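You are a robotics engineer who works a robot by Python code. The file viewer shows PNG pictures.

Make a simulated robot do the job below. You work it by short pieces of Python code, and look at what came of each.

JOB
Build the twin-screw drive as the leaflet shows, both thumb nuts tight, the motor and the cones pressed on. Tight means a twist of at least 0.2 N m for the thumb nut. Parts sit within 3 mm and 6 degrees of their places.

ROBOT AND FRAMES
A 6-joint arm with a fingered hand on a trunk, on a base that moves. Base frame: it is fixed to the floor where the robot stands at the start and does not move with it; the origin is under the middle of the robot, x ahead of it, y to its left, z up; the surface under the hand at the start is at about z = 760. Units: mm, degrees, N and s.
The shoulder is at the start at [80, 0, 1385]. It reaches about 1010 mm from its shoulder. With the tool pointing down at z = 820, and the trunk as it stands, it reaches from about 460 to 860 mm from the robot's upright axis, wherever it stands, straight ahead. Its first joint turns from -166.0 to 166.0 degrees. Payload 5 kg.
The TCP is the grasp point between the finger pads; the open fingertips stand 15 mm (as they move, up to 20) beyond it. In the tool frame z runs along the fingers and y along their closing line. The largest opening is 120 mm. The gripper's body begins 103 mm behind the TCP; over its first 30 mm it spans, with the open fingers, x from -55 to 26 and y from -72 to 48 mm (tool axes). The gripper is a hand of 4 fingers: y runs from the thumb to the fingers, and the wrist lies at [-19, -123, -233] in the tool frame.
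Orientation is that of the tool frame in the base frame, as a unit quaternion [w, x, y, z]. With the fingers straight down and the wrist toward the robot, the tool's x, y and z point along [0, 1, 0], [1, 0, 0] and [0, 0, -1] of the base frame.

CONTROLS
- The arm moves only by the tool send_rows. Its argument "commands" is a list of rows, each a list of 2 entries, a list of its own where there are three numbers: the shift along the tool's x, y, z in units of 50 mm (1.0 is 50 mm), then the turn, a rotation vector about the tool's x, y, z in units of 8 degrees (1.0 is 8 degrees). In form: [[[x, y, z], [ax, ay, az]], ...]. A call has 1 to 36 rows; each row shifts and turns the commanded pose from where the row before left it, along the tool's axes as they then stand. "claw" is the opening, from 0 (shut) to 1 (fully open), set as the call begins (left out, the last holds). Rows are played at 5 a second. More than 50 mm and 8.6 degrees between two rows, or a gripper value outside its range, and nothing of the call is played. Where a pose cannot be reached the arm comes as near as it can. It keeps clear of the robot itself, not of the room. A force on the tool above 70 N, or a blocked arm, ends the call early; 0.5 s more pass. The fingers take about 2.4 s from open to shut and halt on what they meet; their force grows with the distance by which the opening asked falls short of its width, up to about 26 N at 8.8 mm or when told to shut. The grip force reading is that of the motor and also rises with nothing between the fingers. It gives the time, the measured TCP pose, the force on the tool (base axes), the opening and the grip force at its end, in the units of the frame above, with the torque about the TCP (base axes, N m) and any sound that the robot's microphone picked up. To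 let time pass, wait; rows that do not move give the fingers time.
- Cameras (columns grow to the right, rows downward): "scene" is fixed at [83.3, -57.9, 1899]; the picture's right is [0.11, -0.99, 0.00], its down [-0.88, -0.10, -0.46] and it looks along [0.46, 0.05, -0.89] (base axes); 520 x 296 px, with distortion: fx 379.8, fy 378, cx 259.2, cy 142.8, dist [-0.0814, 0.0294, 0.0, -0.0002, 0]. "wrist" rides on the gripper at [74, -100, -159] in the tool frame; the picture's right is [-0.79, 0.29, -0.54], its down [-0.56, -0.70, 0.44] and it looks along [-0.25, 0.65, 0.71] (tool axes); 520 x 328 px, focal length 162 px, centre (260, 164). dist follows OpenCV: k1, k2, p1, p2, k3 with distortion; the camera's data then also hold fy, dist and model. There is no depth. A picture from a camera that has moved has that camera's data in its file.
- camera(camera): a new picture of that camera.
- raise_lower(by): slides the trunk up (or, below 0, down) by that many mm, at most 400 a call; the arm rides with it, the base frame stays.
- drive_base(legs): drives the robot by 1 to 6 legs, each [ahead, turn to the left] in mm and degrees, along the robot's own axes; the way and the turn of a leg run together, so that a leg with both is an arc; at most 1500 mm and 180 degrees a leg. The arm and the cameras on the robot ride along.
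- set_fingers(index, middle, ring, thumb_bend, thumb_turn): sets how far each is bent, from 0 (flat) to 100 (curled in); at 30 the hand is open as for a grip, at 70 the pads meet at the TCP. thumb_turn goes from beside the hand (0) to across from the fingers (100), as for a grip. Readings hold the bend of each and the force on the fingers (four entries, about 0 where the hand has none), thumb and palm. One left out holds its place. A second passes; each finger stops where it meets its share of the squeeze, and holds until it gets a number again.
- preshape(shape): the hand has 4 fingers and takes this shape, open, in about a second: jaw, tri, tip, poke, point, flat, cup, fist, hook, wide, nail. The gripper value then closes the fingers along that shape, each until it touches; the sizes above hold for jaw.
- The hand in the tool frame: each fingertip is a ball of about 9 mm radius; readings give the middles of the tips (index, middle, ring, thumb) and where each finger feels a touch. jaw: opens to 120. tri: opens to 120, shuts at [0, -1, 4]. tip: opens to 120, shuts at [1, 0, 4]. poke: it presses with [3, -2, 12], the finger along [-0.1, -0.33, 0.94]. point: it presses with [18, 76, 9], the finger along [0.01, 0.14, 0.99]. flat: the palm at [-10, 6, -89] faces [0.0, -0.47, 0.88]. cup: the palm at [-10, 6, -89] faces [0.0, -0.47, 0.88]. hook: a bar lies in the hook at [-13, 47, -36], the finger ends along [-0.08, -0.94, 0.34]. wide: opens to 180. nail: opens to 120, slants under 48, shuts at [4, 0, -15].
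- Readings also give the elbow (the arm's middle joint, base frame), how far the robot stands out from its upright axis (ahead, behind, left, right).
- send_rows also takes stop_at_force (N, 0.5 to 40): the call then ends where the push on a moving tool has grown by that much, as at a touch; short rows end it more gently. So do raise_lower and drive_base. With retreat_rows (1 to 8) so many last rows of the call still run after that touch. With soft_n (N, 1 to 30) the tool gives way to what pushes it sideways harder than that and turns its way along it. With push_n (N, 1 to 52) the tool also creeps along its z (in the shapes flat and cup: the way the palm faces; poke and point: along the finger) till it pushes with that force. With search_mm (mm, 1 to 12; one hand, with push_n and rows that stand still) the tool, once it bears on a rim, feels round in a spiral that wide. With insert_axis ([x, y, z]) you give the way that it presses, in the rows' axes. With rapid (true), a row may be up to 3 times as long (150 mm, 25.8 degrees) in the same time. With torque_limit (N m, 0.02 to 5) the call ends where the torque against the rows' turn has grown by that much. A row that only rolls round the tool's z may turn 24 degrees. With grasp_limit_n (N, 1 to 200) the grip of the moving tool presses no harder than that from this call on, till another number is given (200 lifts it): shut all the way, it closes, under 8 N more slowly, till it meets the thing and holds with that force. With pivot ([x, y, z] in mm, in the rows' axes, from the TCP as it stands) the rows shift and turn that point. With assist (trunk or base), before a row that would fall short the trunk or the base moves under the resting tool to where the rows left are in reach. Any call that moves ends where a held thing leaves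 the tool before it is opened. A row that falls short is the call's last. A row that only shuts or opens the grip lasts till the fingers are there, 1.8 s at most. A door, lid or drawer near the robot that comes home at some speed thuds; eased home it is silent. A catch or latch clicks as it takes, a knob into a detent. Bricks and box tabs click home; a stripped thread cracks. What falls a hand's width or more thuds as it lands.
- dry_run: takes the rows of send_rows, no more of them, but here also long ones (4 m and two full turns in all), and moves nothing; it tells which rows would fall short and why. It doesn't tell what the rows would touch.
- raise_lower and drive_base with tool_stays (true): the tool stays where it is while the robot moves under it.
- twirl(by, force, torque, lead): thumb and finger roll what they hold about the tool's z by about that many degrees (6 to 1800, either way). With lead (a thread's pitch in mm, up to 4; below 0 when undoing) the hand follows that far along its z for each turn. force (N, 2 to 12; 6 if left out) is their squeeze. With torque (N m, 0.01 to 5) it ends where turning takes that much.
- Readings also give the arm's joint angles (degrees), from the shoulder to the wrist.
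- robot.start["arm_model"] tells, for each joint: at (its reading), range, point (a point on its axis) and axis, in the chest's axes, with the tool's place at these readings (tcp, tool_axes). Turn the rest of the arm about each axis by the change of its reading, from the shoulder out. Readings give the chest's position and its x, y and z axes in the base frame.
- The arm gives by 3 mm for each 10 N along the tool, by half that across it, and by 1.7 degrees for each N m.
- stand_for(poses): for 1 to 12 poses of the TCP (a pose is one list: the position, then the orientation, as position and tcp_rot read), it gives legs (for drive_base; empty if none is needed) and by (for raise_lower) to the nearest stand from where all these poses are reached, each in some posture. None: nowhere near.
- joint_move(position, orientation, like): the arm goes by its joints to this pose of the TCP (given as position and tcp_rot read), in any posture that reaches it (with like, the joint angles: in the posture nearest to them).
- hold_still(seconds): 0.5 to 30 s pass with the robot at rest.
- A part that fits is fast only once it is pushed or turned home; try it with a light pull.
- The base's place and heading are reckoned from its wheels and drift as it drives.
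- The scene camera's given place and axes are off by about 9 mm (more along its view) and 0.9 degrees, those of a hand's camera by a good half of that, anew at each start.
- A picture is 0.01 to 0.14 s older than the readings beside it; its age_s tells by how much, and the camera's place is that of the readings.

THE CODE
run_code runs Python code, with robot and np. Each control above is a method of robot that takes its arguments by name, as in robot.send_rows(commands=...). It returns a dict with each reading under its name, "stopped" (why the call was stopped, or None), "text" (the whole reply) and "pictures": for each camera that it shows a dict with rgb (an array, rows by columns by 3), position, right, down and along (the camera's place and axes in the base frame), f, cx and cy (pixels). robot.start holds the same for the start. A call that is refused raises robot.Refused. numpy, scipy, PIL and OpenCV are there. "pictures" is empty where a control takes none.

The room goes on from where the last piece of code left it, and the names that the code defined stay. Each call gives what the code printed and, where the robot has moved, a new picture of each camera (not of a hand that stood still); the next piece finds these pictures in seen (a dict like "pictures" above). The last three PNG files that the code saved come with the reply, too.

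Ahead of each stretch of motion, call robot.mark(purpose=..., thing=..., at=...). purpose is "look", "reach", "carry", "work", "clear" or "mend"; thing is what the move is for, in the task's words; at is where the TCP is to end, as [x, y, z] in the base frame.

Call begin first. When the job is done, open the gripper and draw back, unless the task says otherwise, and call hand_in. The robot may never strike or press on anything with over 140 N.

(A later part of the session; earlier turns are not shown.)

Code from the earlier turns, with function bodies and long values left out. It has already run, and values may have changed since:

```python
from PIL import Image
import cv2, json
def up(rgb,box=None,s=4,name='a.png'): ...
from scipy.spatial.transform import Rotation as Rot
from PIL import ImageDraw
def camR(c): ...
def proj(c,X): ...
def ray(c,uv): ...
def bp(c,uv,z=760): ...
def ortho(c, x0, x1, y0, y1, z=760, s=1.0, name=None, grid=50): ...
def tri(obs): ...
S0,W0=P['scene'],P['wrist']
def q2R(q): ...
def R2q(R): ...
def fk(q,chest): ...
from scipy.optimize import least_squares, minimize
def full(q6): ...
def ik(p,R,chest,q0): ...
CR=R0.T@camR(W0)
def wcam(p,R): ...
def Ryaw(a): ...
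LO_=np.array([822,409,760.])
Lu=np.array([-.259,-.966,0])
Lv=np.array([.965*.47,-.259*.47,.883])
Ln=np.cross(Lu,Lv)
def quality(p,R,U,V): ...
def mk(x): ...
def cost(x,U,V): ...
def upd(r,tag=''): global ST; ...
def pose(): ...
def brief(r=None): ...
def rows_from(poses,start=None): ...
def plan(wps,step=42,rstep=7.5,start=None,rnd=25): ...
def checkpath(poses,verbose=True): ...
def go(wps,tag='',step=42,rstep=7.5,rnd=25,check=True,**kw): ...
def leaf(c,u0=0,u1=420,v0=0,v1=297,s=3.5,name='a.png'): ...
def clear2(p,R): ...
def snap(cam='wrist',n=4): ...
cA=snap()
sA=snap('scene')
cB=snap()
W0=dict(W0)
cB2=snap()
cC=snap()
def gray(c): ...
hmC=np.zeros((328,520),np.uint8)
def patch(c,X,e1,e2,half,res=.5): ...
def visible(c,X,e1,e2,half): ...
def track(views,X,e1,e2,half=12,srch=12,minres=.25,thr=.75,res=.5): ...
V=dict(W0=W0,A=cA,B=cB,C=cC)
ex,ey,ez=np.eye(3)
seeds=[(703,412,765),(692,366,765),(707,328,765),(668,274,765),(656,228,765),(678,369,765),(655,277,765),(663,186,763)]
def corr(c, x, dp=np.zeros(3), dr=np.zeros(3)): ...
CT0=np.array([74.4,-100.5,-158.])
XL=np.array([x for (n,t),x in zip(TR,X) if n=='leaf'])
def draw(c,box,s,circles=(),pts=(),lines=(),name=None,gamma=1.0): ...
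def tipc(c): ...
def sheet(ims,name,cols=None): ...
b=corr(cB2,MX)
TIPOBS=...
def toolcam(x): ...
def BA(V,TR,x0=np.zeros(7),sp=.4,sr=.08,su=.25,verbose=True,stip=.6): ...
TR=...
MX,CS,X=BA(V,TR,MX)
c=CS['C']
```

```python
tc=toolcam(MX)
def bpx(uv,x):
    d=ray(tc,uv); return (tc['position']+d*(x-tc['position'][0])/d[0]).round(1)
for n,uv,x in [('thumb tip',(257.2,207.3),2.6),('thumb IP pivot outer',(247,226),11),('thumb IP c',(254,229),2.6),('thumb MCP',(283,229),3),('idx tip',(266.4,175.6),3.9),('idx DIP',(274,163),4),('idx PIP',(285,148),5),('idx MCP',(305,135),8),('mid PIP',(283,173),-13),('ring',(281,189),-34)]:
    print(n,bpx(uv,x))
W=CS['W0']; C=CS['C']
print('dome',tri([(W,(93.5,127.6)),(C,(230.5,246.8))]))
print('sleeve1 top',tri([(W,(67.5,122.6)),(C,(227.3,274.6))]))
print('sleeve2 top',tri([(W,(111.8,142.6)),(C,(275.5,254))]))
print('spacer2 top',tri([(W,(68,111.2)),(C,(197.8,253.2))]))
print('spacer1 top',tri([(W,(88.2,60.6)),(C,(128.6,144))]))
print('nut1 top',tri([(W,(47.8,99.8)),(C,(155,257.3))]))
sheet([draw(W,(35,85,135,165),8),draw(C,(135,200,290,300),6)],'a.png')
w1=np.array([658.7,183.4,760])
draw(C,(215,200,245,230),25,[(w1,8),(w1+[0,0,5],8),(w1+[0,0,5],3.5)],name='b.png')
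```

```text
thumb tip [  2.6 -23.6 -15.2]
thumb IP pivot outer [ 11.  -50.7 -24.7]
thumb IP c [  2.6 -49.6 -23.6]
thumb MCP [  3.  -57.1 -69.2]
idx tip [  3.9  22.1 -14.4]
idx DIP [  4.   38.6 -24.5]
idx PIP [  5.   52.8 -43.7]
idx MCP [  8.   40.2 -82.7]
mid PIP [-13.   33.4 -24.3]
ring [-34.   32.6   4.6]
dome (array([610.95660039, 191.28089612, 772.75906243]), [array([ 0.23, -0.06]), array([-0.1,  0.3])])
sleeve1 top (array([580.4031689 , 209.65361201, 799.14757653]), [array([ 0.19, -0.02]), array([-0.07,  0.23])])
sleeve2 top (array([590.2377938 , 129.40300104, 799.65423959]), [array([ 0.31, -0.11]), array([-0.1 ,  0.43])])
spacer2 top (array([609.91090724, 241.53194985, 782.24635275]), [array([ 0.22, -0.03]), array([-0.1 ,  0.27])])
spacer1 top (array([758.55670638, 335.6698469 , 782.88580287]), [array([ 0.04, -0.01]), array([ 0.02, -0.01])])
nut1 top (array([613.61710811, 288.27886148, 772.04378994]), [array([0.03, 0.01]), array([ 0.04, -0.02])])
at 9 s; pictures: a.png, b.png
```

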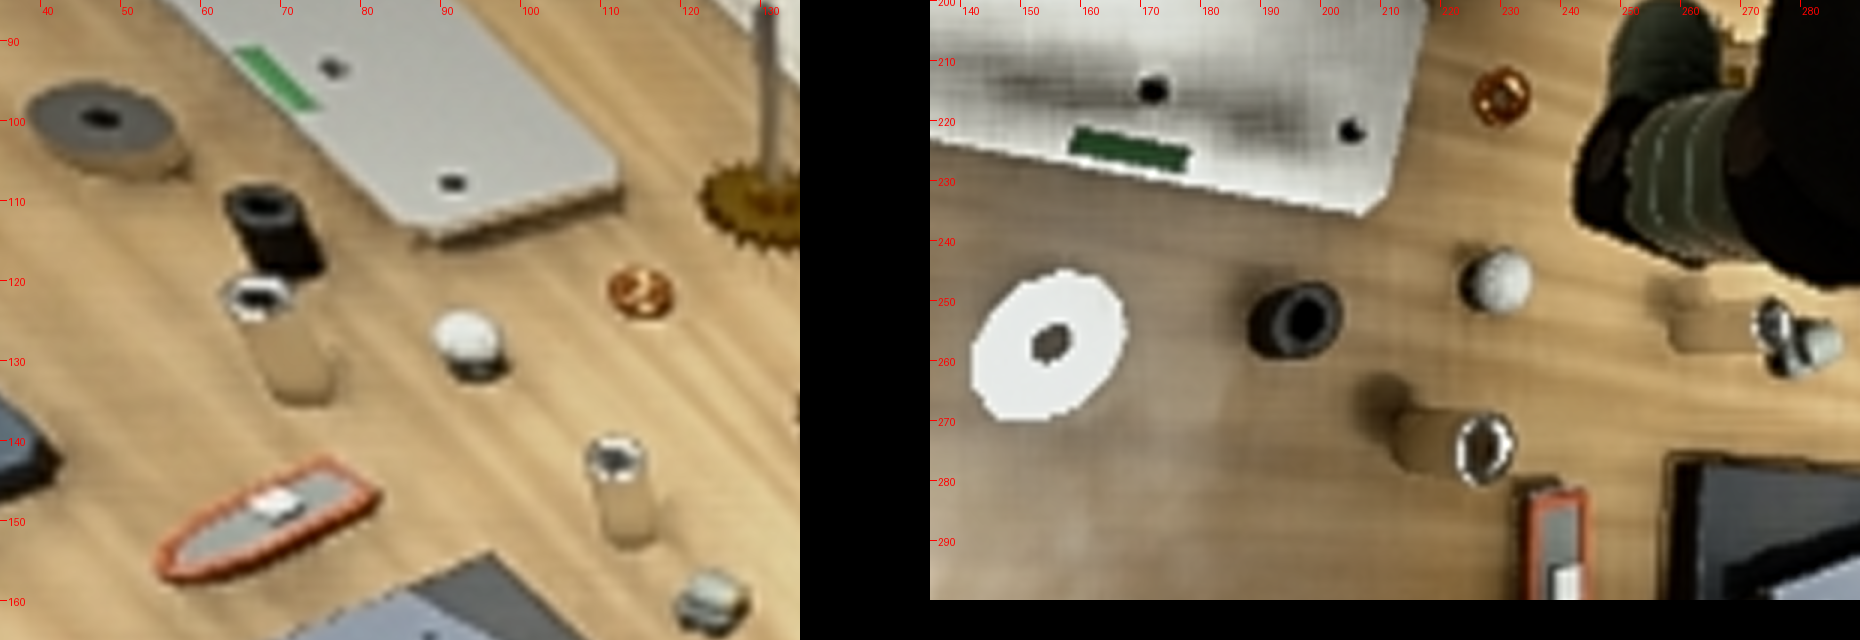

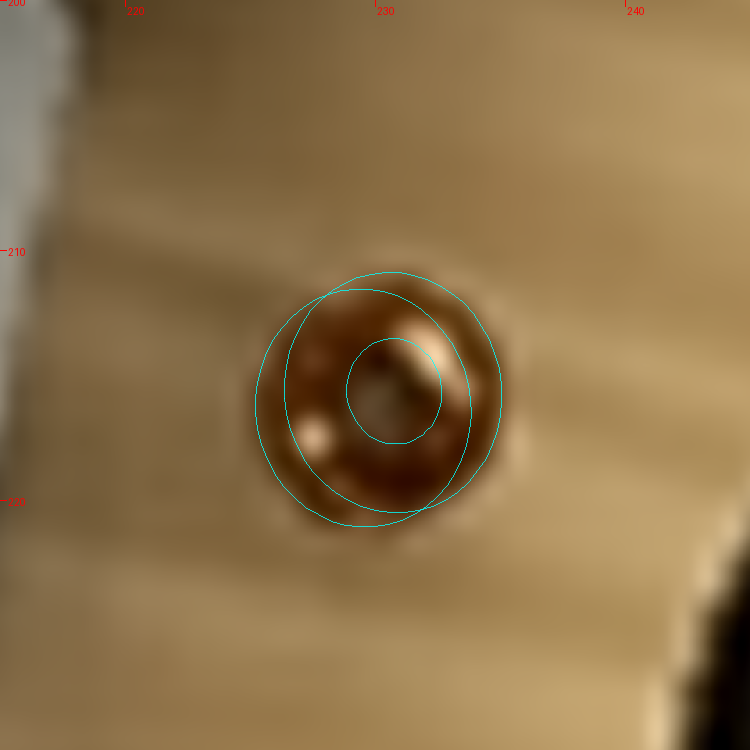

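```python
def capsule(pts):
    out=[]
    for (a,ra),(b,rb) in zip(pts[:-1],pts[1:]):
        for t in np.linspace(0,1,8): out.append(np.r_[np.array(a)*(1-t)+np.array(b)*t,ra*(1-t)+rb*t])
    return out
def common():
    H=capsule([((-14,42,-80),11),((-14,32,-37),10.5),((-13,8,-33),9.5),((-12.6,-4,-56),9)])
    H+=capsule([((-36,38,-84),11),((-36,28,-42),10.5),((-34,4,-42),9.5),((-33,-8,-65),9)])
    for x in (-40,-15,10):
        H+=capsule([((x,36,-90),15),((x,-15,-120),16),((x,-60,-145),18)])
    H+=capsule([((-19,-70,-180),36),((-19,-123,-233),50)])+capsule([((74,-100,-159),22),((30,-120,-200),15)])
    return H
def nailhand(w=28):
    d=(w-28)/2
    H=capsule([((2.6,-23.7-d,-16.2),9),((2.6,-50-.9*d,-24),11),((3,-57-.5*d,-69),13),((0,-45,-110),20)])
    H+=capsule([((3.9,21.9+d,-15.1),9),((4,38.6+.9*d,-24.5),9.5),((5,53+.5*d,-44),10),((8,40,-83),12)])
    return np.array(H+common())
def dcyl(P,o):
    x,y,r,z1=o[:4]; dr=np.hypot(P[:,0]-x,P[:,1]-y)-r; dz=P[:,2]-z1
    return np.where((dr<0)&(dz<0),np.maximum(dr,dz),np.hypot(np.maximum(dr,0),np.maximum(dz,0)))
def dpoly(P,poly,z1):
    poly=np.array(poly,np.float32); dr=-np.array([cv2.pointPolygonTest(poly,(float(a),float(b)),True) for a,b in P[:,:2]]); dz=P[:,2]-z1
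    return np.where((dr<0)&(dz<0),np.maximum(dr,dz),np.hypot(np.maximum(dr,0),np.maximum(dz,0)))
def clearance(H,p,R,obs,skip=()):
    P=H[:,:3]@R.T+p; out={}
    for n,o in obs.items():
        if n in skip: continue
        d=(dpoly(P,o[0],o[1]) if len(o)==2 else dcyl(P,o))-H[:,3]; out[n]=d.min()
    return sorted([(round(float(v),1),k) for k,v in out.items()])
ortho(C,600,770,180,450,z=776,s=5,name='a.png',grid=10)
OBS=dict(dome=(611,191.3,8.5,781),sl1=(580.4,209.7,7,800),sl2=(590.2,129.4,7,800),sp2=(610,241.5,8,783),sp1=(758.6,335.7,8,783),nut1=(613.6,288.3,13,772),
 sh1=(726,210.8,3,851),g1=(726,210.8,19.5,766),sh2=(662.2,112.6,3,851),g2=(662.2,112.6,19.5,766))
cs_=[bp(C,u,776)[:2] for u in [(206.5,236),(211,231),(217.8,201),(214.5,196.8),(41,151.5),(37,153),(0.5,195),(3,200)]]
print(np.round(cs_,1))
OBS['top']=(cs_,776)
H=nailhand(26)
for yaw in list(range(-50,-24,4))+list(range(10,40,4)):
    R=Ryaw(yaw); p=np.array([658.7,183.4,760])-R@np.array([3.2,-.9,-6.5])
    print(yaw,clearance(H,p,R,OBS)[:4])
```

```text
[[630.2 228.1]
 [636.2 221.5]
 [680.9 209.4]
 [687.8 214.7]
 [736.1 408.3]
 [733.8 410.4]
 [686.5 418.7]
 [681.8 415.8]]
-50 [(-3.2, 'top'), (1.6, 'sh2'), (7.3, 'sp2'), (12.2, 'dome')]
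-46 [(-1.2, 'sh2'), (0.1, 'top'), (7.7, 'sp2'), (9.4, 'dome')]
-42 [(-3.1, 'sh2'), (3.3, 'top'), (6.5, 'dome'), (8.8, 'sp2')]
-38 [(-3.9, 'sh2'), (3.4, 'dome'), (6.4, 'top'), (10.5, 'sp2')]
-34 [(-3.4, 'sh2'), (0.3, 'dome'), (9.2, 'top'), (12.6, 'sp2')]
-30 [(-2.8, 'dome'), (-1.6, 'sh2'), (12.0, 'top'), (13.8, 'sl1')]
-26 [(-6.2, 'dome'), (1.1, 'sh2'), (12.3, 'sl1'), (14.8, 'top')]
10 [(-2.6, 'dome'), (9.2, 'sh1'), (10.5, 'g1'), (11.9, 'top')]
14 [(0.6, 'dome'), (7.4, 'sh1'), (9.8, 'g1'), (9.9, 'top')]
18 [(3.7, 'dome'), (6.4, 'sh1'), (7.9, 'top'), (9.4, 'g1')]
22 [(5.8, 'top'), (6.3, 'sh1'), (6.8, 'dome'), (9.4, 'g1')]
26 [(3.6, 'top'), (7.2, 'sh1'), (9.6, 'g1'), (9.7, 'dome')]
30 [(1.4, 'top'), (9.0, 'sh1'), (10.2, 'g1'), (12.5, 'dome')]
34 [(-0.9, 'top'), (11.0, 'g1'), (11.4, 'sh1'), (15.2, 'dome')]
38 [(-3.4, 'top'), (12.1, 'g1'), (13.1, 'sh1'), (15.8, 'sl2')]
at 9 s; pictures: a.png
```

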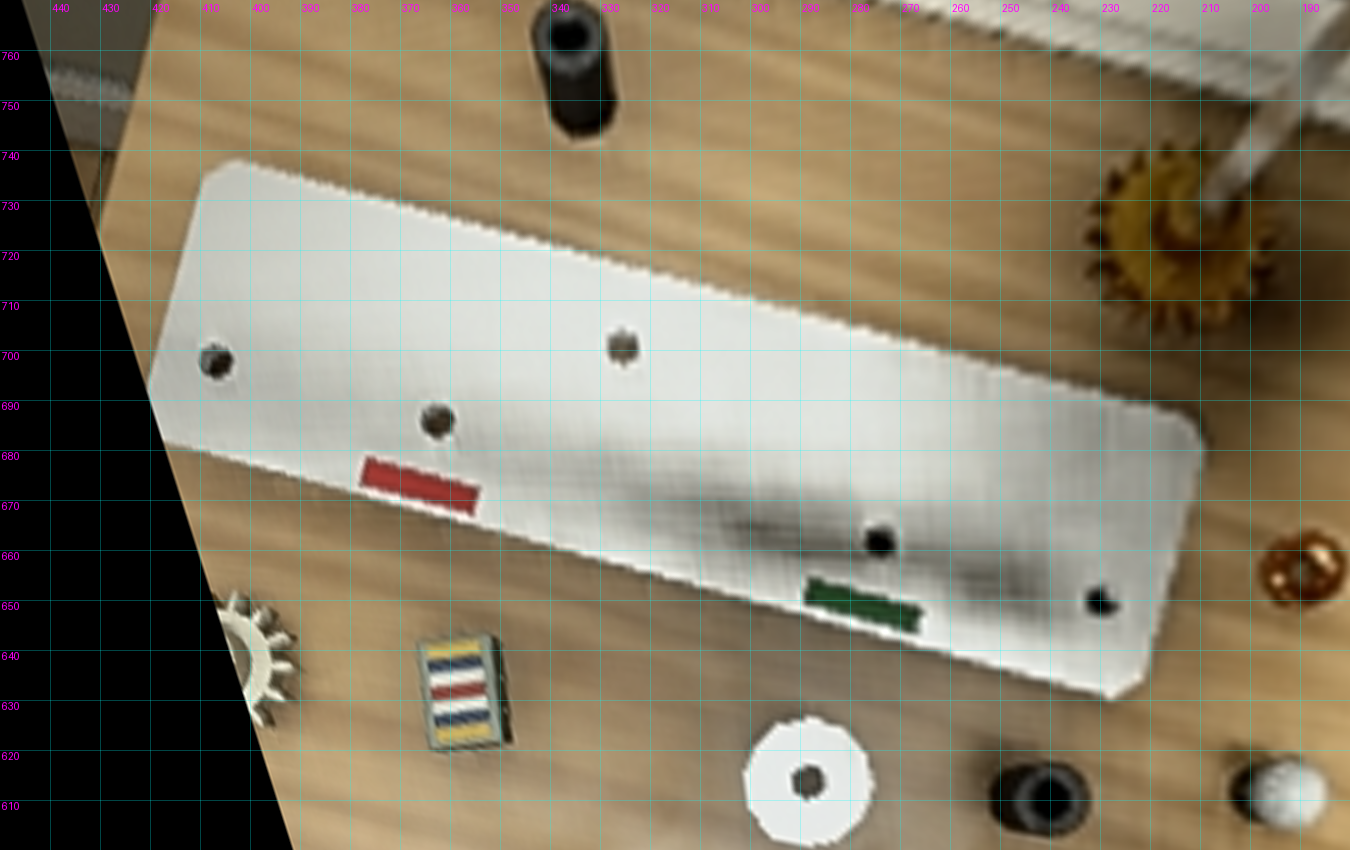

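```python
PN=np.array([3.6,-.5,0])
R=Ryaw(21); p=np.array([658.7,183.4,785])-R@PN
ps=plan([(p+[0,0,30],R),(p,R)],step=35,rstep=7); checkpath(ps)
print([clearance(H,a,b,OBS)[0] for a,b in ps])
robot.mark(purpose='reach',thing='washer',at=(p-[0,0,31]).tolist())
r=go([(p+[0,0,30],R),(p,R)],'D',step=35,rstep=7)
cD=snap(); V['D']=cD; c=corr(cD,MX); print(c['tcp'],p)
draw(c,(190,130,320,260),9,[(w1,8),(w1+[0,0,5],8)]+tipc(c),name='a.png',gamma=.7)
```

```text
ik worst 0.0 end q [-14.  15.   0.  84.   5. -62.  -8.] elbow [ 221.   35. 1002.] min elbow z 1002
[(42.9, 'sh1'), (37.6, 'sh1'), (32.0, 'sh1'), (27.1, 'sh1'), (22.2, 'sh1'), (17.3, 'sh1'), (12.5, 'sh1'), (7.7, 'sh1'), (6.6, 'sh1'), (6.6, 'sh1')]
t 11.8 p [659.5 183.6 784.2] ypr [21.1 -0.3  0.1] F [0.2, 0.2, -0.2] M [-0.01, 0.02, 0.02] w 27.2 gf 0.0 stop None
[659.56337597 183.67503046 784.47510589] [660.45691483 180.21829444 785.        ]
at 12 s; pictures: scene, wrist, a.png
```

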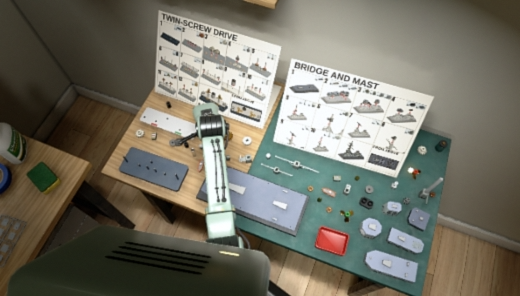

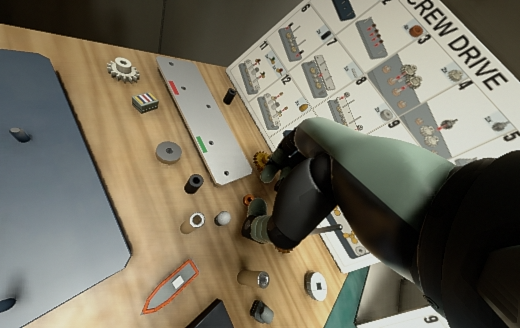

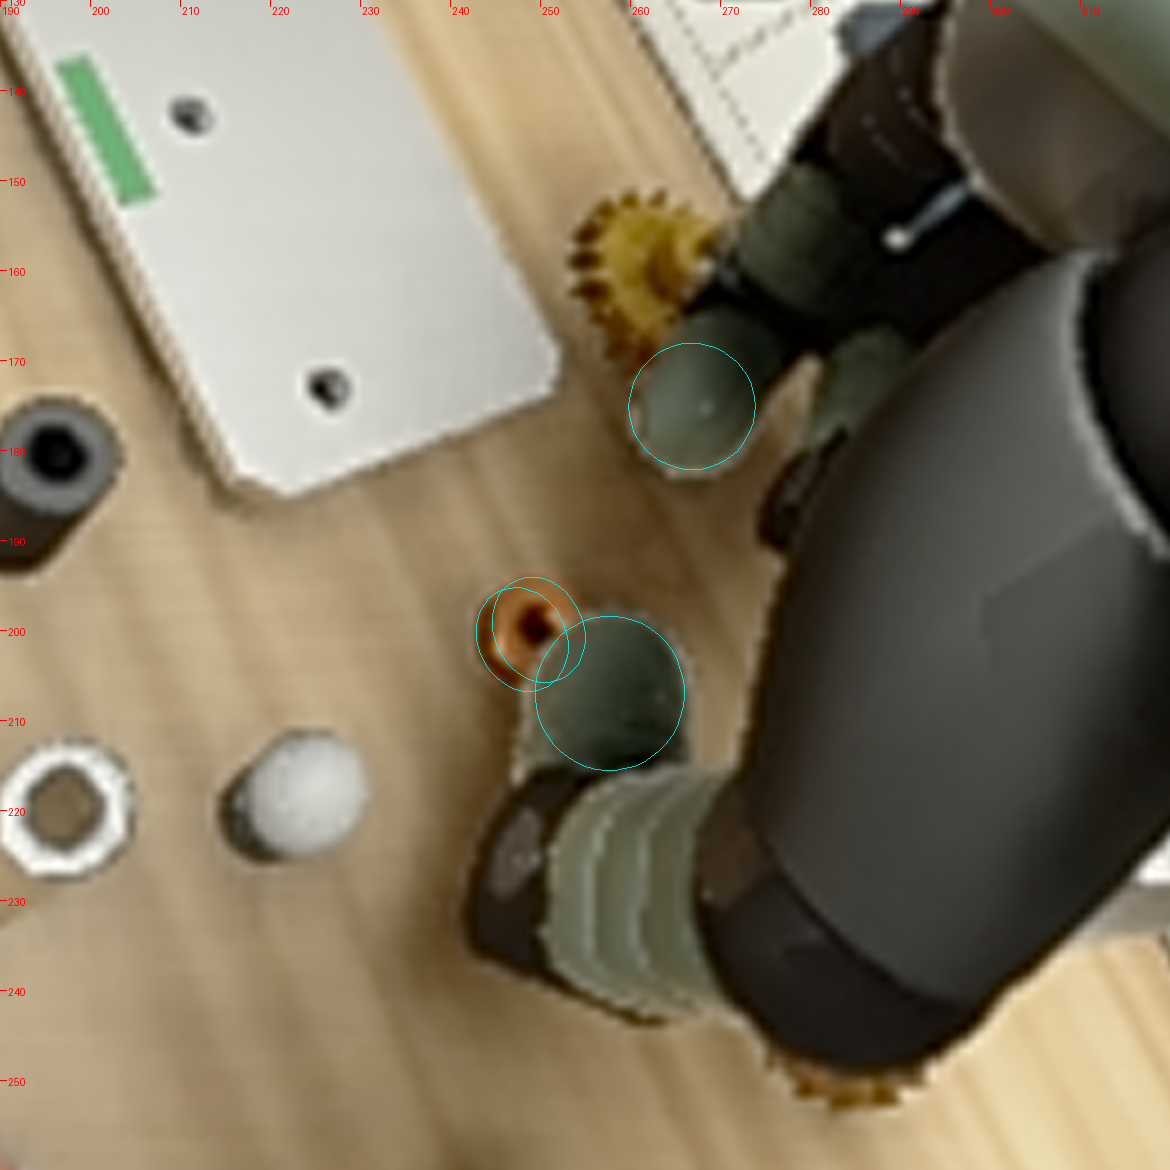

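```python
def best():
    # TCP from the reading and the camera's place together
    c=snap(n=3); k=corr(c,MX); return k
def rel(dp,R=None,n=None,step=12):
    p,R0_=pose(); R=R0_ if R is None else R
    n=n or max(2,int(np.ceil(np.linalg.norm(dp)/step)))
    rv=Rot.from_matrix(R0_.T@R).as_rotvec()
    return rows_from([(p+np.array(dp)*t,R0_@Rot.from_rotvec(rv*t).as_matrix()) for t in (np.arange(n)+1)/n])
def send(rows,tag='',**kw):
    r=upd(robot.send_rows(commands=rows,**kw),tag); brief(r); return r
Z=[[0,0,0],[0,0,0]]
tgt=np.array([658.7,183.4,760.])-R@PN
pm=pose()[0]; d=tgt-c['tcp']
rows=rows_from([(pm+d*[.7,.7,.35],R),(pm+d*[1,1,.75],R),(pm+d,R)])
r=send(rows,'E')
cE=snap(); V['E']=cE; c=corr(cE,MX); print(c['tcp'],tgt)
draw(c,(220,150,300,240),12,[(w1,8),(w1+[0,0,5],8)]+tipc(c),name='a.png',gamma=.7)
```

```text
t 12.7 p [660.7 179.2 761.5] ypr [20.6  0.3  0.2] F [-0.1, -0.2, 0.3] M [-0.05, 0.0, 0.0] w 27.2 gf 0.0 stop None
[660.62466471 179.7776579  760.93895009] [660.45691483 180.21829444 760.        ]
at 13 s; pictures: scene, wrist, a.png
```

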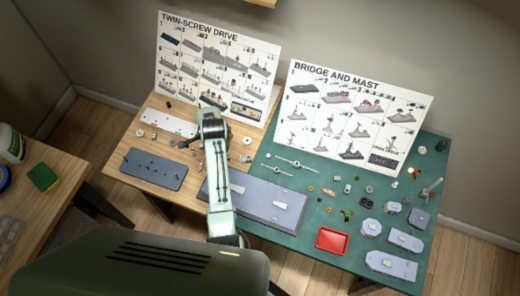

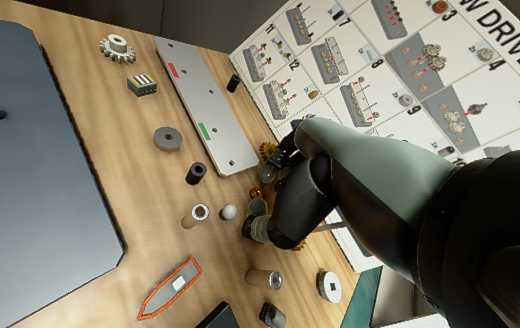

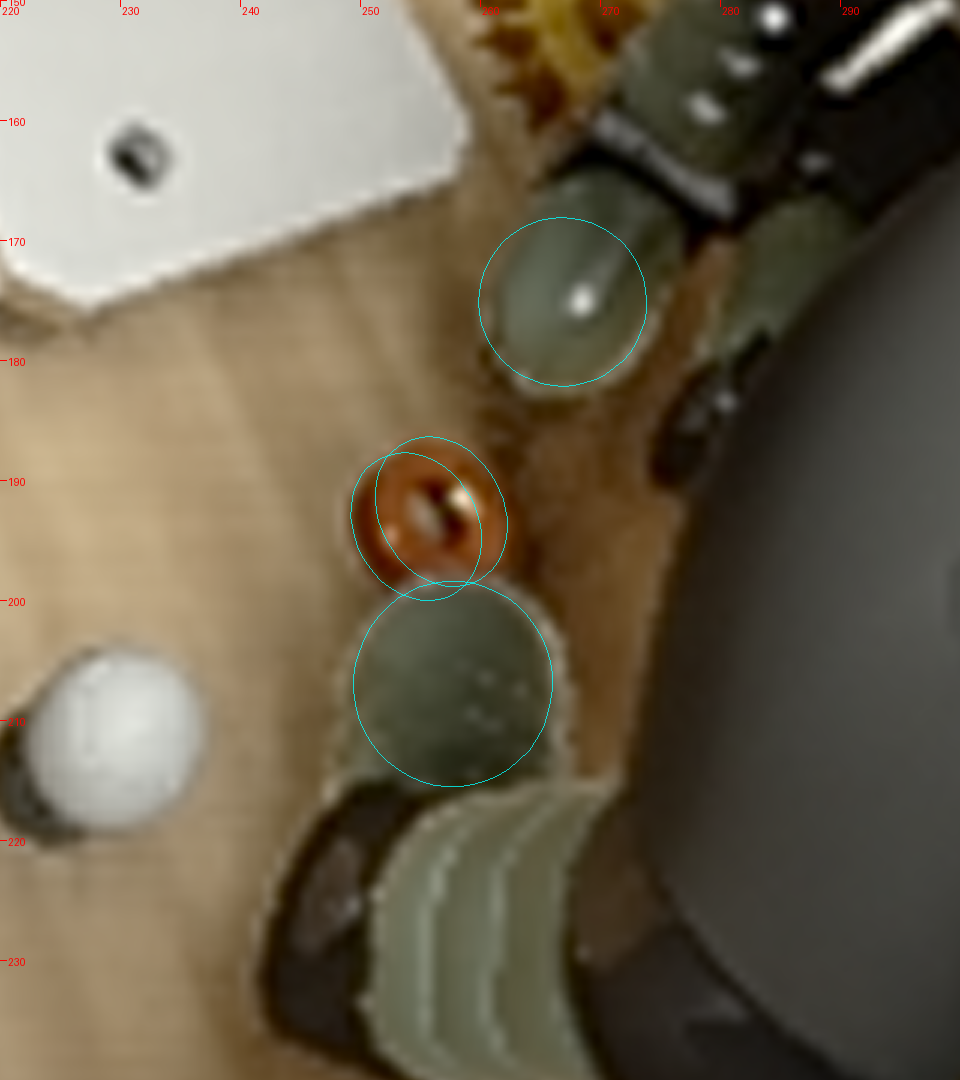

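```python
r=send([Z]*4,'touch',push_n=3); print(r['text'])
```

```text
t 13.8 p [660.3 180.3 756.6] ypr [20.6  0.3  0.2] F [-0.7, 0.2, 0.6] M [0.01, 0.01, 0.01] w 27.2 gf 0.1 stop None
time: 13.8
position: [660.3, 180.3, 756.6]
tcp_rot: [-0.003, 0.569, 0.822, -0.001]
ft_force: [-0.7, 0.2, 0.6]
mean force: [0.02, 0.1, 0.03]
moment: [0.01, 0.01, 0.01]
grip_width: 27.2
finger_force: 0.1
shape: nail
bend: [72.0, 93.0, 95.0, 48.0, 100.0]
finger forces: [0.0, 0.0, 0.0, 0.0, 0.0, 0.0]
fingertips: [[3.6, 22.9, -14.7], [-12.5, -4.1, -54.9], [-32.9, -8.3, -64.8], [3.0, -23.9, -17.1]]
joint angles: [-14.0, 15.5, 0.0, 78.9, 4.9, -58.0, -7.9]
elbow: [225.1, 33.5, 1002.8]
joints allow a turn about the tool's z of: [110.0, -80.0]
trunk travel left (down, up): [-664.0, 176.0]
robot x, y, heading: [-0.8, 0.2, -0.1]
stands out: [730.0, 296.0, 338.0, 338.0]
chest position: [0.4, -0.0, 1384.3]
chest axes: [[1.0, 0.0, -0.0001], [0.0, 1.0, 0.0], [0.0001, 0.0, 1.0]]
at 14 s; pictures: scene, wrist
```

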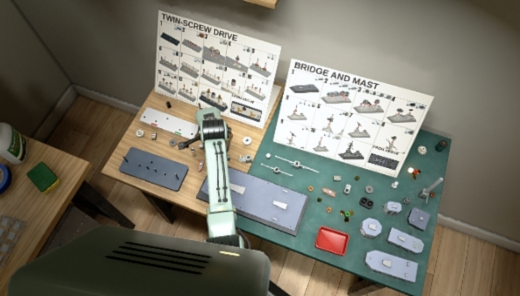

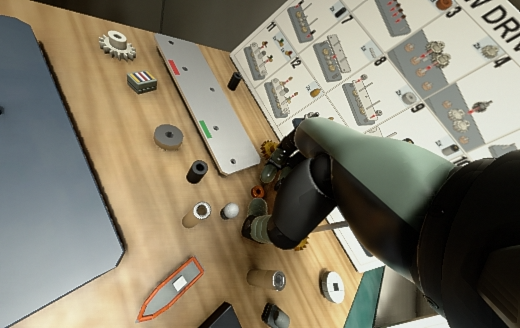

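```python
r=send([Z]*6,'touch',push_n=3); print(r.get('mean force'),r['fingertips'],r['finger forces'])
if r['ft_force'][2]>1.2 or r['mean force'][2]>1.2:
    r=send([Z]*4,'shut',claw=0,grasp_limit_n=5,push_n=3); print(r['text'])
c=best(); print(c['tcp']); cG1=c
draw(c,(220,150,300,240),12,[(w1,8),(w1+[0,0,5],8)]+tipc(c),name='a.png',gamma=.7)
```

```text
t 15.2 p [660.2 179.5 755.1] ypr [20.5  0.   0.3] F [0.6, 0.6, 3.9] M [0.06, -0.03, 0.0] w 27.2 gf 0.0 stop None
[0.42, 0.24, 1.54] [[3.6, 22.9, -14.7], [-12.5, -4.1, -54.9], [-32.9, -8.3, -64.8], [3.0, -23.9, -17.1]] [3.4, 0.1, 0.0, 0.1, 0.0, 0.0]
t 17.3 p [660.3 179.4 755.5] ypr [20.5  0.2  0.3] F [0.2, 0.4, 3.0] M [-0.01, 0.0, 0.0] w 9.0 gf 4.7 stop None
time: 17.3
position: [660.3, 179.4, 755.5]
tcp_rot: [-0.003, 0.57, 0.822, 0.0]
ft_force: [0.2, 0.4, 3.0]
mean force: [0.33, -0.07, 3.2]
moment: [-0.01, 0.0, 0.0]
grip_width: 9.0
finger_force: 4.7
shape: nail
bend: [74.0, 99.0, 100.0, 48.0, 100.0]
finger forces: [5.1, 0.0, 0.0, 0.1, 4.7, 0.0]
fingertips: [[6.5, 12.1, -15.2], [-11.7, -3.9, -65.8], [-33.5, -7.3, -74.3], [3.2, -16.3, -17.0]]
touch: [[5.2, 5.9, -9.8], -, -, [3.9, -10.2, -11.6]]
joint angles: [-14.0, 15.6, 0.0, 78.3, 5.0, -57.5, -7.9]
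elbow: [225.1, 33.5, 1002.8]
joints allow a turn about the tool's z of: [110.0, -80.0]
trunk travel left (down, up): [-664.0, 176.0]
robot x, y, heading: [-0.8, 0.2, -0.1]
stands out: [722.0, 296.0, 338.0, 338.0]
chest position: [0.0, -0.2, 1384.3]
chest axes: [[1.0, 0.0, 0.0003], [0.0, 1.0, 0.0001], [-0.0003, -0.0001, 1.0]]
[660.31024505 180.15852055 754.93203782]
at 17 s; pictures: scene, wrist, a.png
```

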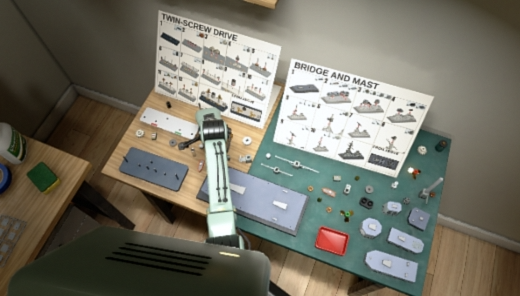

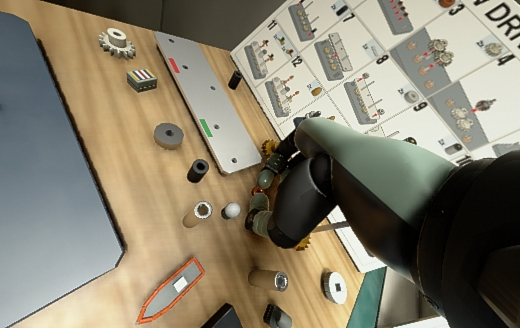

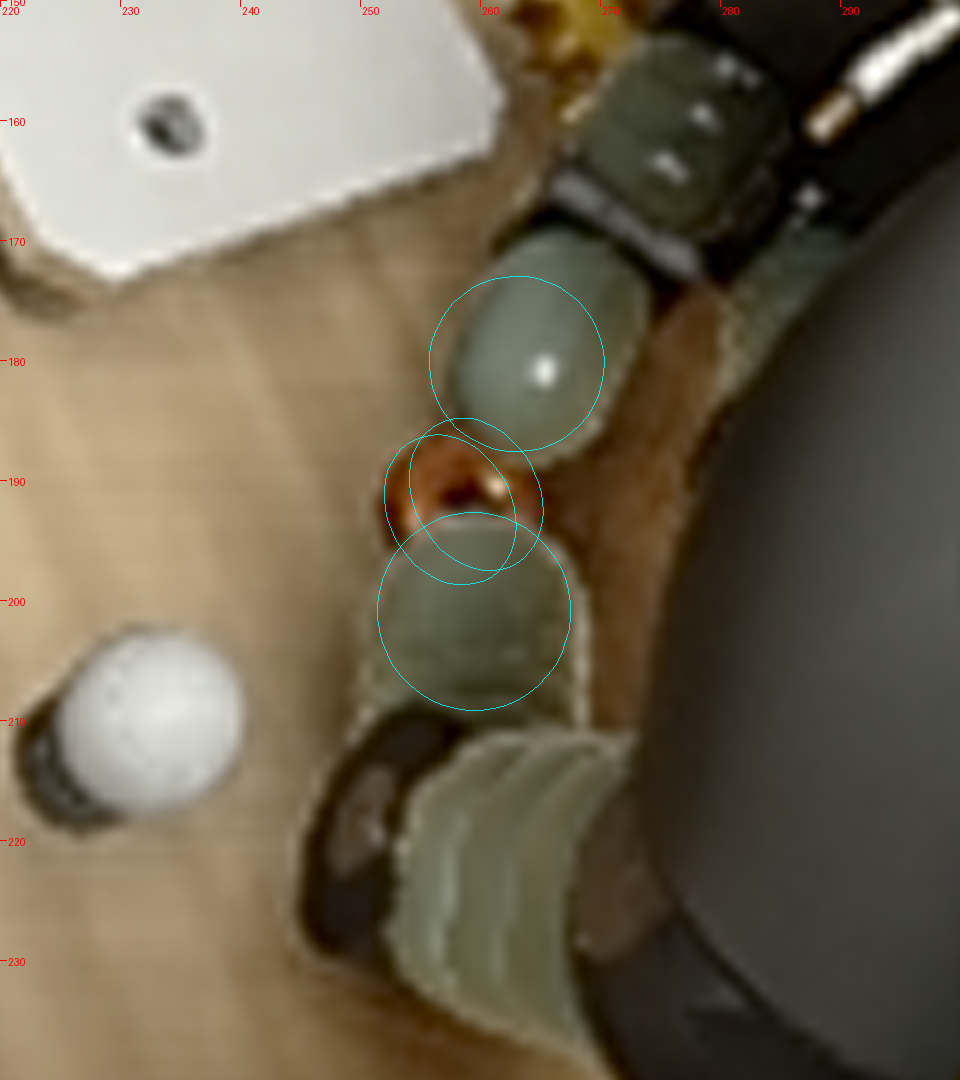

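```python
robot.mark(purpose='carry',thing='washer',at=[540,330,800])
r=send(rel([0,0,32],n=4),'lift'); print(r['text'])
c=best(); cL1=c
draw(c,(220,150,300,240),12,[(w1,8),(w1+[0,0,5],8)]+tipc(c),name='a.png',gamma=.7)
```

```text
t 18.5 p [659.7 179.4 785.5] ypr [20.5  0.1  0.2] F [-0.7, -0.2, 0.4] M [0.0, 0.03, -0.02] w 8.3 gf 4.8 stop None
time: 18.5
position: [659.7, 179.4, 785.5]
tcp_rot: [-0.002, 0.57, 0.822, 0.0]
ft_force: [-0.7, -0.2, 0.4]
moment: [0.0, 0.03, -0.02]
grip_width: 8.3
finger_force: 4.8
shape: nail
bend: [74.0, 100.0, 100.0, 48.0, 100.0]
finger forces: [3.8, 0.0, 0.1, 0.0, 3.7, 0.0]
fingertips: [[6.5, 12.1, -15.2], [-12.0, -3.0, -66.0], [-33.0, -5.9, -75.5], [3.2, -16.3, -17.0]]
touch: [[4.2, 4.7, -8.1], -, -, [3.1, -9.6, -7.6]]
joint angles: [-14.0, 15.4, 0.0, 83.7, 4.7, -62.6, -7.3]
elbow: [223.1, 35.1, 1005.4]
joints allow a turn about the tool's z of: [120.0, -90.0]
trunk travel left (down, up): [-664.0, 176.0]
robot x, y, heading: [-0.8, 0.2, -0.1]
stands out: [721.0, 296.0, 338.0, 338.0]
chest position: [0.2, -0.1, 1384.3]
chest axes: [[1.0, 0.0, 0.0001], [0.0, 1.0, 0.0], [-0.0001, 0.0, 1.0]]
at 19 s; pictures: scene, wrist, a.png
```

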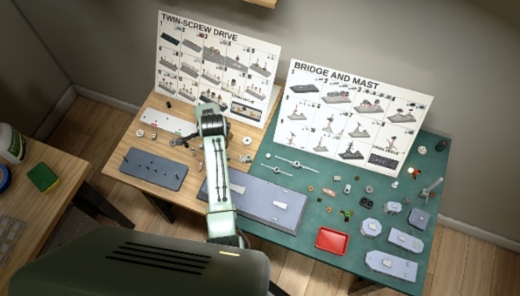

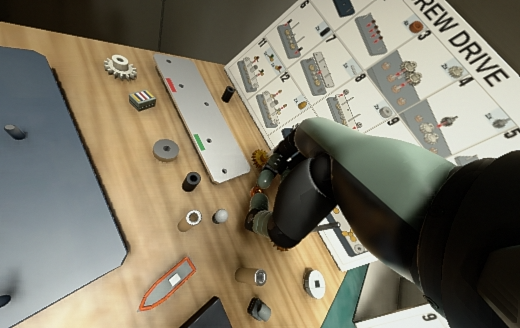

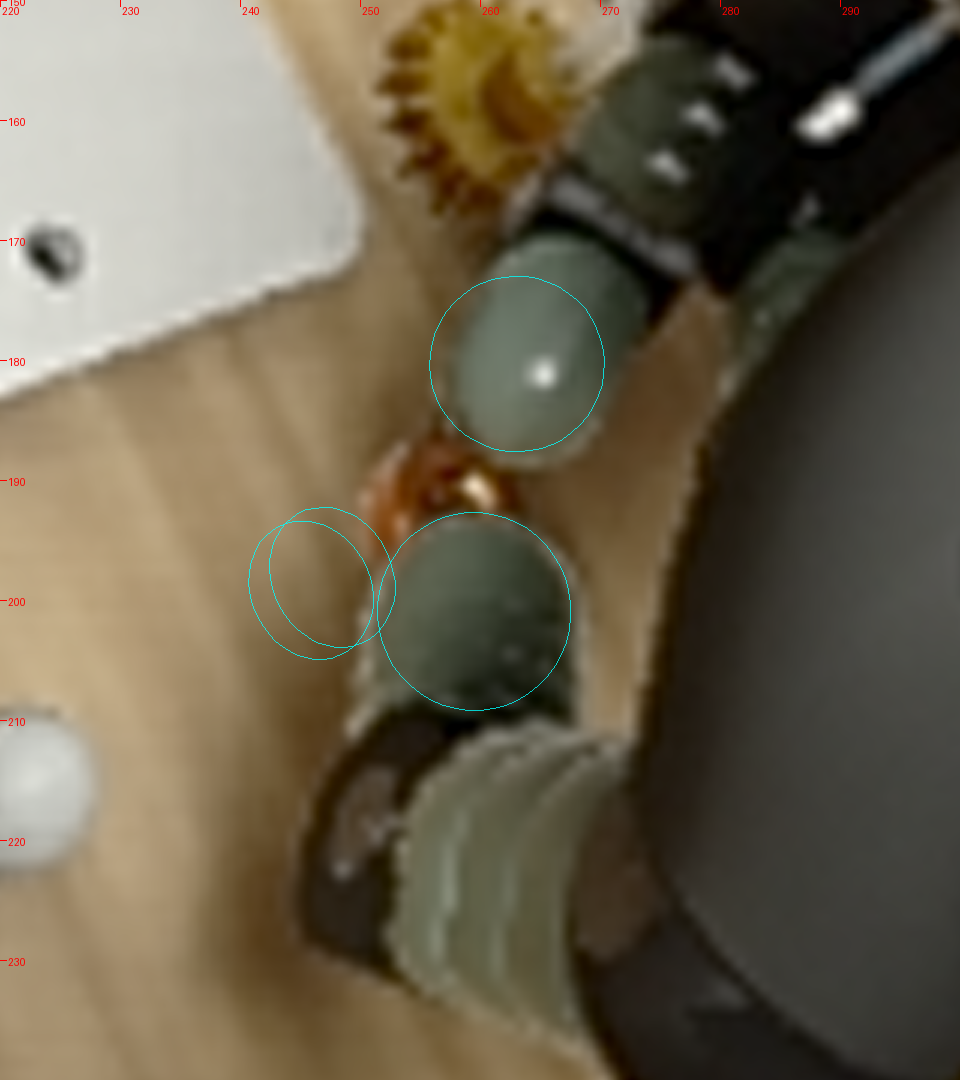

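```python
def intool(c):
    o=toolcam(MX); o['rgb']=c['rgb']; return o
t=intool(cL1)
ims=[]
for q in ([3.7,-2.4,-7.5],[3.7,-2.4,-6.5]):
    q=np.array(q); ims.append(draw(t,(244,180,270,204),26,[(q,8),(q+[0,0,5],8),(q,3.5)],gamma=.7))
sheet(ims,'a.png')
# scene camera offset from known points
S=dict(sA); 
ks=[((686.1,362.6,776.6),(155.7,121.1)),]
sheet([draw(S0,(115,140,195,195),11),draw(corr(cD,MX),(0,40,140,328),3)],'b.png')
ortho(corr(cD,MX),430,600,200,470,z=768,s=4,name='c.png',grid=10)
```

```text
at 19 s; pictures: a.png, b.png, c.png
```

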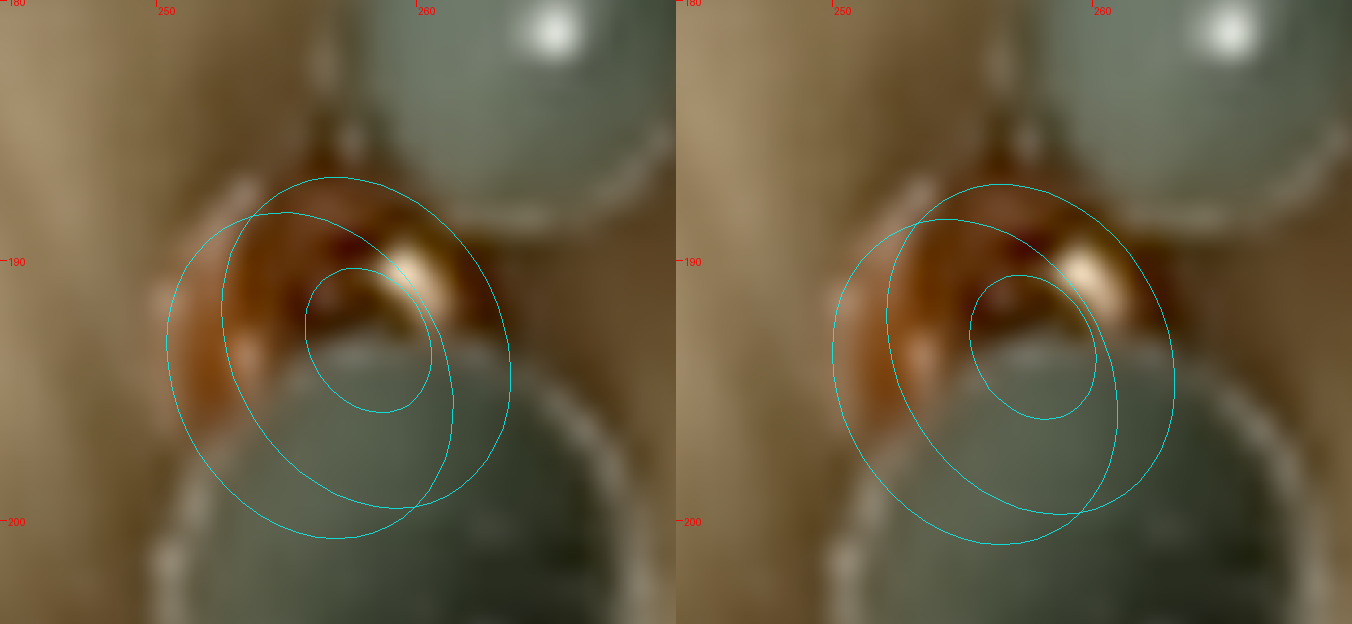

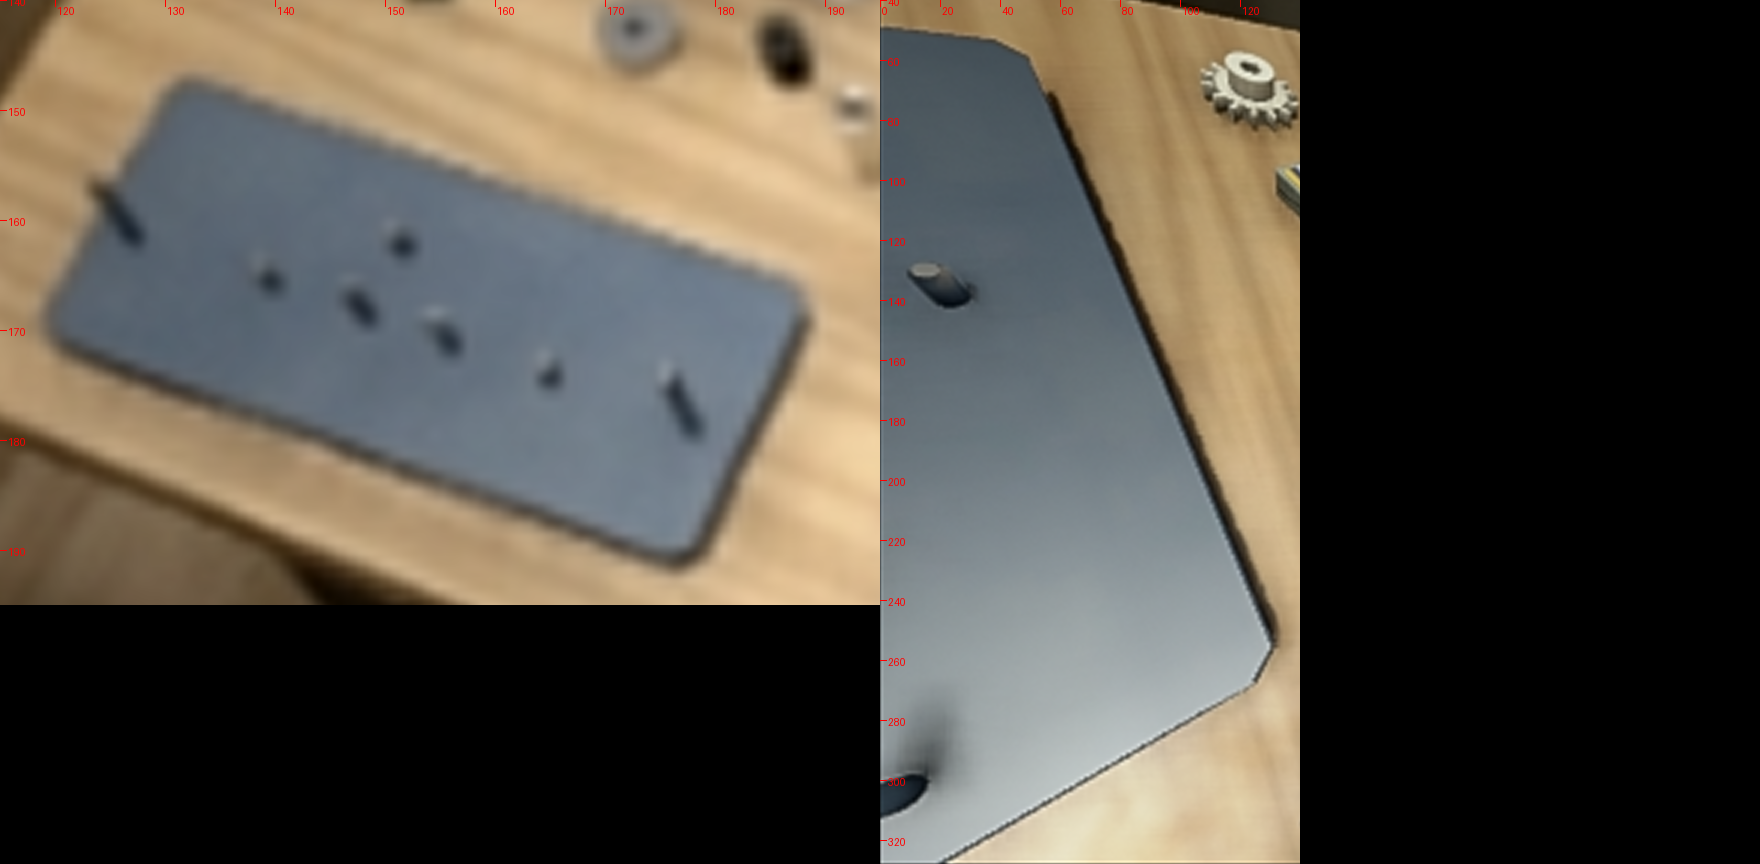

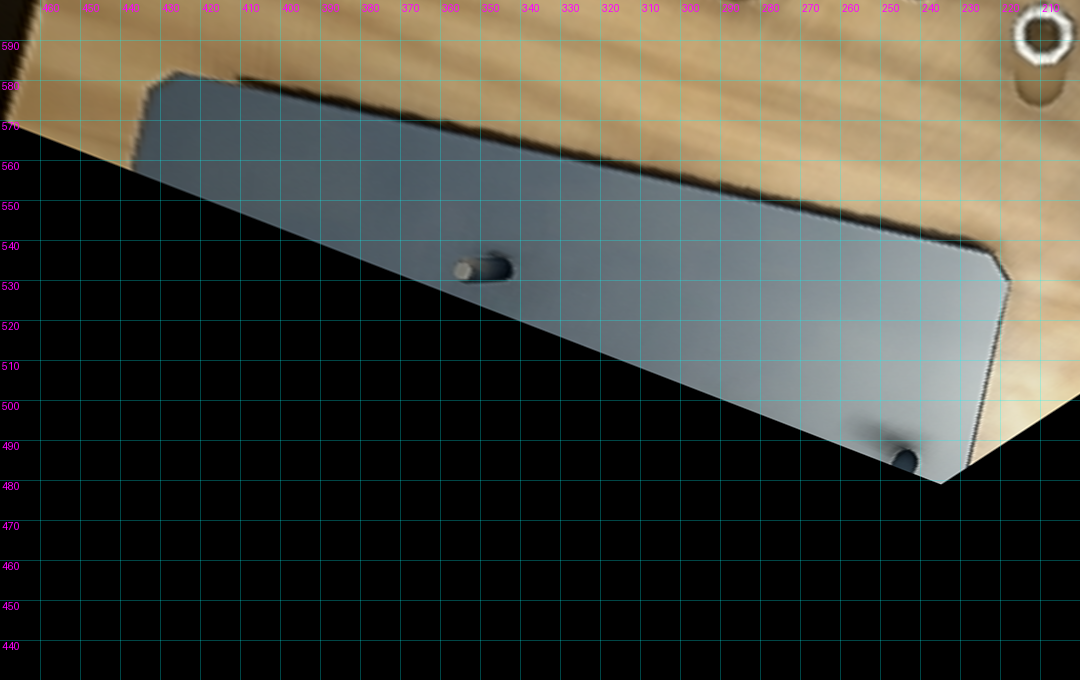

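```python
def blob(c,uv,r=2.5,sign=-1,ch=None):
    g=gray(c) if ch is None else np.asarray(c['rgb'],np.float32)@np.array(ch,np.float32)
    u=np.array(uv,float); yy,xx=np.mgrid[:g.shape[0],:g.shape[1]]+.5
    for _ in range(6):
        d=np.hypot(xx-u[0],yy-u[1]); bg=np.median(g[(d>r)&(d<r+1.5)])
        w=np.maximum(sign*(g-bg),0)*np.clip(r+.5-d,0,1); w=np.maximum(w-.25*w.max(),0)
        u=np.array([(w*xx).sum(),(w*yy).sum()])/w.sum()
    return u
SP=[((698,407,776.3),(144.4,116.9),1.8,-1),((686.1,362.6,776.3),(155.8,121.1),1.5,-1),((700.2,325.8,776.3),(167.3,118.7),1.8,-1),((662,274,776.3),(179.7,130),1.5,-1),((649.8,229.7,776.3),(191.8,134.1),1.8,-1),
((658.7,183.4,763),(206.4,135.4),3.2,-1),((662.2,112.6,764),(227.3,136),6.5,-1),((611,191.3,774),(201.1,146.1),2.5,1),((552.1,-65.4,779),(276.5,169.8),1.4,-1),((579.4,-126.4,783),(296.5,163.6),1.4,-1)]
S0=dict(S0); SO=[(np.array(X),blob(S0,u,r,s)) for X,u,r,s in SP]
def scorr(c,z):
    raw=c.get('raw',c); o=dict(c); M=Rot.from_rotvec(np.radians(z[3:])).as_matrix()@camR(raw)
    o.update(position=raw['position']+z[:3],right=M[:,0],down=M[:,1],along=M[:,2],raw=raw); return o
def fitscene():
    s=least_squares(lambda z:np.r_[np.concatenate([(proj(scorr(S0,z),X)-u)/.25 for X,u in SO]),z[:3]/7,z[3:]/.6],np.zeros(6),loss='soft_l1')
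    print(s.x.round(2),np.round([proj(scorr(S0,s.x),X)-u for X,u in SO],1).tolist()); return s.x
SX=fitscene(); S=scorr(S0,SX)
def height(c,base,uv):
    d=ray(c,uv); o=c['position']; t=(np.array(base[:2])-o[:2])@d[:2]/(d[:2]@d[:2]); return o[2]+t*d[2]
for n,b,tp in [('studL',(127.3,161.8),(123.3,156.2)),('shL',(139.8,165.7),(138.6,164)),('idL',(148.6,168.8),(146.4,165.8)),('idR',(156.3,171.5),(154.4,168.3)),('shR',(165.2,174.5),(164.5,172.8)),('studR',(178,179.1),(175.5,173.6)),('pin',(151.8,162.6),(150.7,160.6))]:
    B=bp(S,b,772); print(n,B.round(1),height(S,B,tp).round())
D=corr(cD,MX); print(bp(D,(24.5,138),772),height(D,bp(D,(24.5,138),772),(15,130)))
def plate(x,y,h):
    a=np.array([np.cos(np.radians(h)),np.sin(np.radians(h))]); b=np.array([a[1],-a[0]]); o=np.array([x,y])
    return dict(studL=o+92*a,shL=o+46*a,idL=o+14*a,idR=o-14*a,shR=o-46*a,studR=o-92*a,pin=o+14*a+23.3*b)
PL=plate(506,333,77.5); PH=dict(studL=818,shL=784,idL=795,idR=795,shR=784,studR=818,pin=786)
PO={k:(*PL[k],3,PH[k]) for k in PL}
H=nailhand(20)
for k in('shR','idR','idL','shL'):
    print(k,[(yaw,clearance(H,np.r_[PL[k],772]-Ryaw(yaw)@[3.7,-2,-2.5],Ryaw(yaw),PO,skip=[k])[0]) for yaw in range(-60,61,15)])
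```

```text
[-5.83 -2.18 -1.89 -0.18  0.46  0.32] [[-0.1, -0.1], [0.1, 0.0], [0.0, 0.0], [-0.1, -0.1], [0.0, 0.1], [0.1, -0.4], [-0.1, -0.1], [0.1, 0.4], [0.1, 0.5], [-0.2, -0.3]]
studL [527.  422.5 772. ] 815.0
shL [518.2 377.8 772. ] 786.0
idL [510.9 346.4 772. ] 797.0
idR [504.6 319.2 772. ] 798.0
shR [497.7 288.2 772. ] 785.0
studR [487. 244. 772.] 817.0
pin [533.6 341.3 772. ] 787.0
[533.3392894  342.77990546 772.        ] 782.7647057368401
shR [(-60, (-4.6, 'studR')), (-45, (-11.6, 'studR')), (-30, (-7.1, 'studR')), (-15, (-3.8, 'studR')), (0, (1.5, 'studR')), (15, (9.7, 'studR')), (30, (11.3, 'idR')), (45, (4.7, 'idR')), (60, (-2.9, 'idR'))]
idR [(-60, (7.7, 'idL')), (-45, (11.0, 'shR')), (-30, (11.9, 'shR')), (-15, (14.0, 'shR')), (0, (10.1, 'pin')), (15, (2.8, 'pin')), (30, (-3.2, 'pin')), (45, (-3.1, 'pin')), (60, (-4.0, 'idL'))]
idL [(-60, (-1.1, 'idR')), (-45, (-0.7, 'idR')), (-30, (-5.3, 'pin')), (-15, (-9.1, 'pin')), (0, (-6.8, 'pin')), (15, (-1.0, 'pin')), (30, (4.2, 'pin')), (45, (1.5, 'idR')), (60, (-5.1, 'idR'))]
shL [(-60, (-1.8, 'pin')), (-45, (1.3, 'idL')), (-30, (3.7, 'idL')), (-15, (6.8, 'idL')), (0, (10.6, 'idL')), (15, (15.4, 'idL')), (30, (10.2, 'idL')), (45, (3.4, 'idL')), (60, (-4.3, 'idL'))]
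at 19 s; pictures: none, as the robot has not moved
```

```python
HELD=np.array([3.7,-2.0,-2.5])
R=Ryaw(22); p=np.r_[PL['shR'],836]-R@HELD; pm=pose()[0]
robot.mark(purpose='carry',thing='washer',at=(p-[0,0,62]).tolist())
r=go([(np.r_[pm[:2]+[-12,4],850],R),(p+[20,-12,10],R),(p,R)],'F',step=32)
print(r['touch'],r['finger forces'])
cF=snap(); V['F']=cF; c=corr(cF,MX)
def pins(PL,PH,z0=772,r=3): 
    out=[]
    for k in PL: out+=[(np.r_[PL[k],z0],r),(np.r_[PL[k],PH[k]],r-.7)]
    return out
draw(c,(110,120,330,290),7,pins(PL,PH),name='a.png',gamma=.7)
draw(intool(c),(244,180,270,204),26,[(HELD-[0,0,5],8),(HELD,8),(HELD-[0,0,5],3.5)],gamma=.7,name='b.png')
```

```text
t 20.9 p [499.6 286.6 831.5] ypr [22.2 -0.3 -0.4] F [-0.9, 0.1, -0.1] M [0.0, -0.02, -0.01] w 8.3 gf 5.1 stop None
[[3.9, 4.7, -7.4], None, None, [4.2, -9.4, -8.3]] [3.6, 0.0, 0.1, 0.0, 3.6, 0.0]
at 21 s; pictures: scene, wrist, a.png, b.png
```

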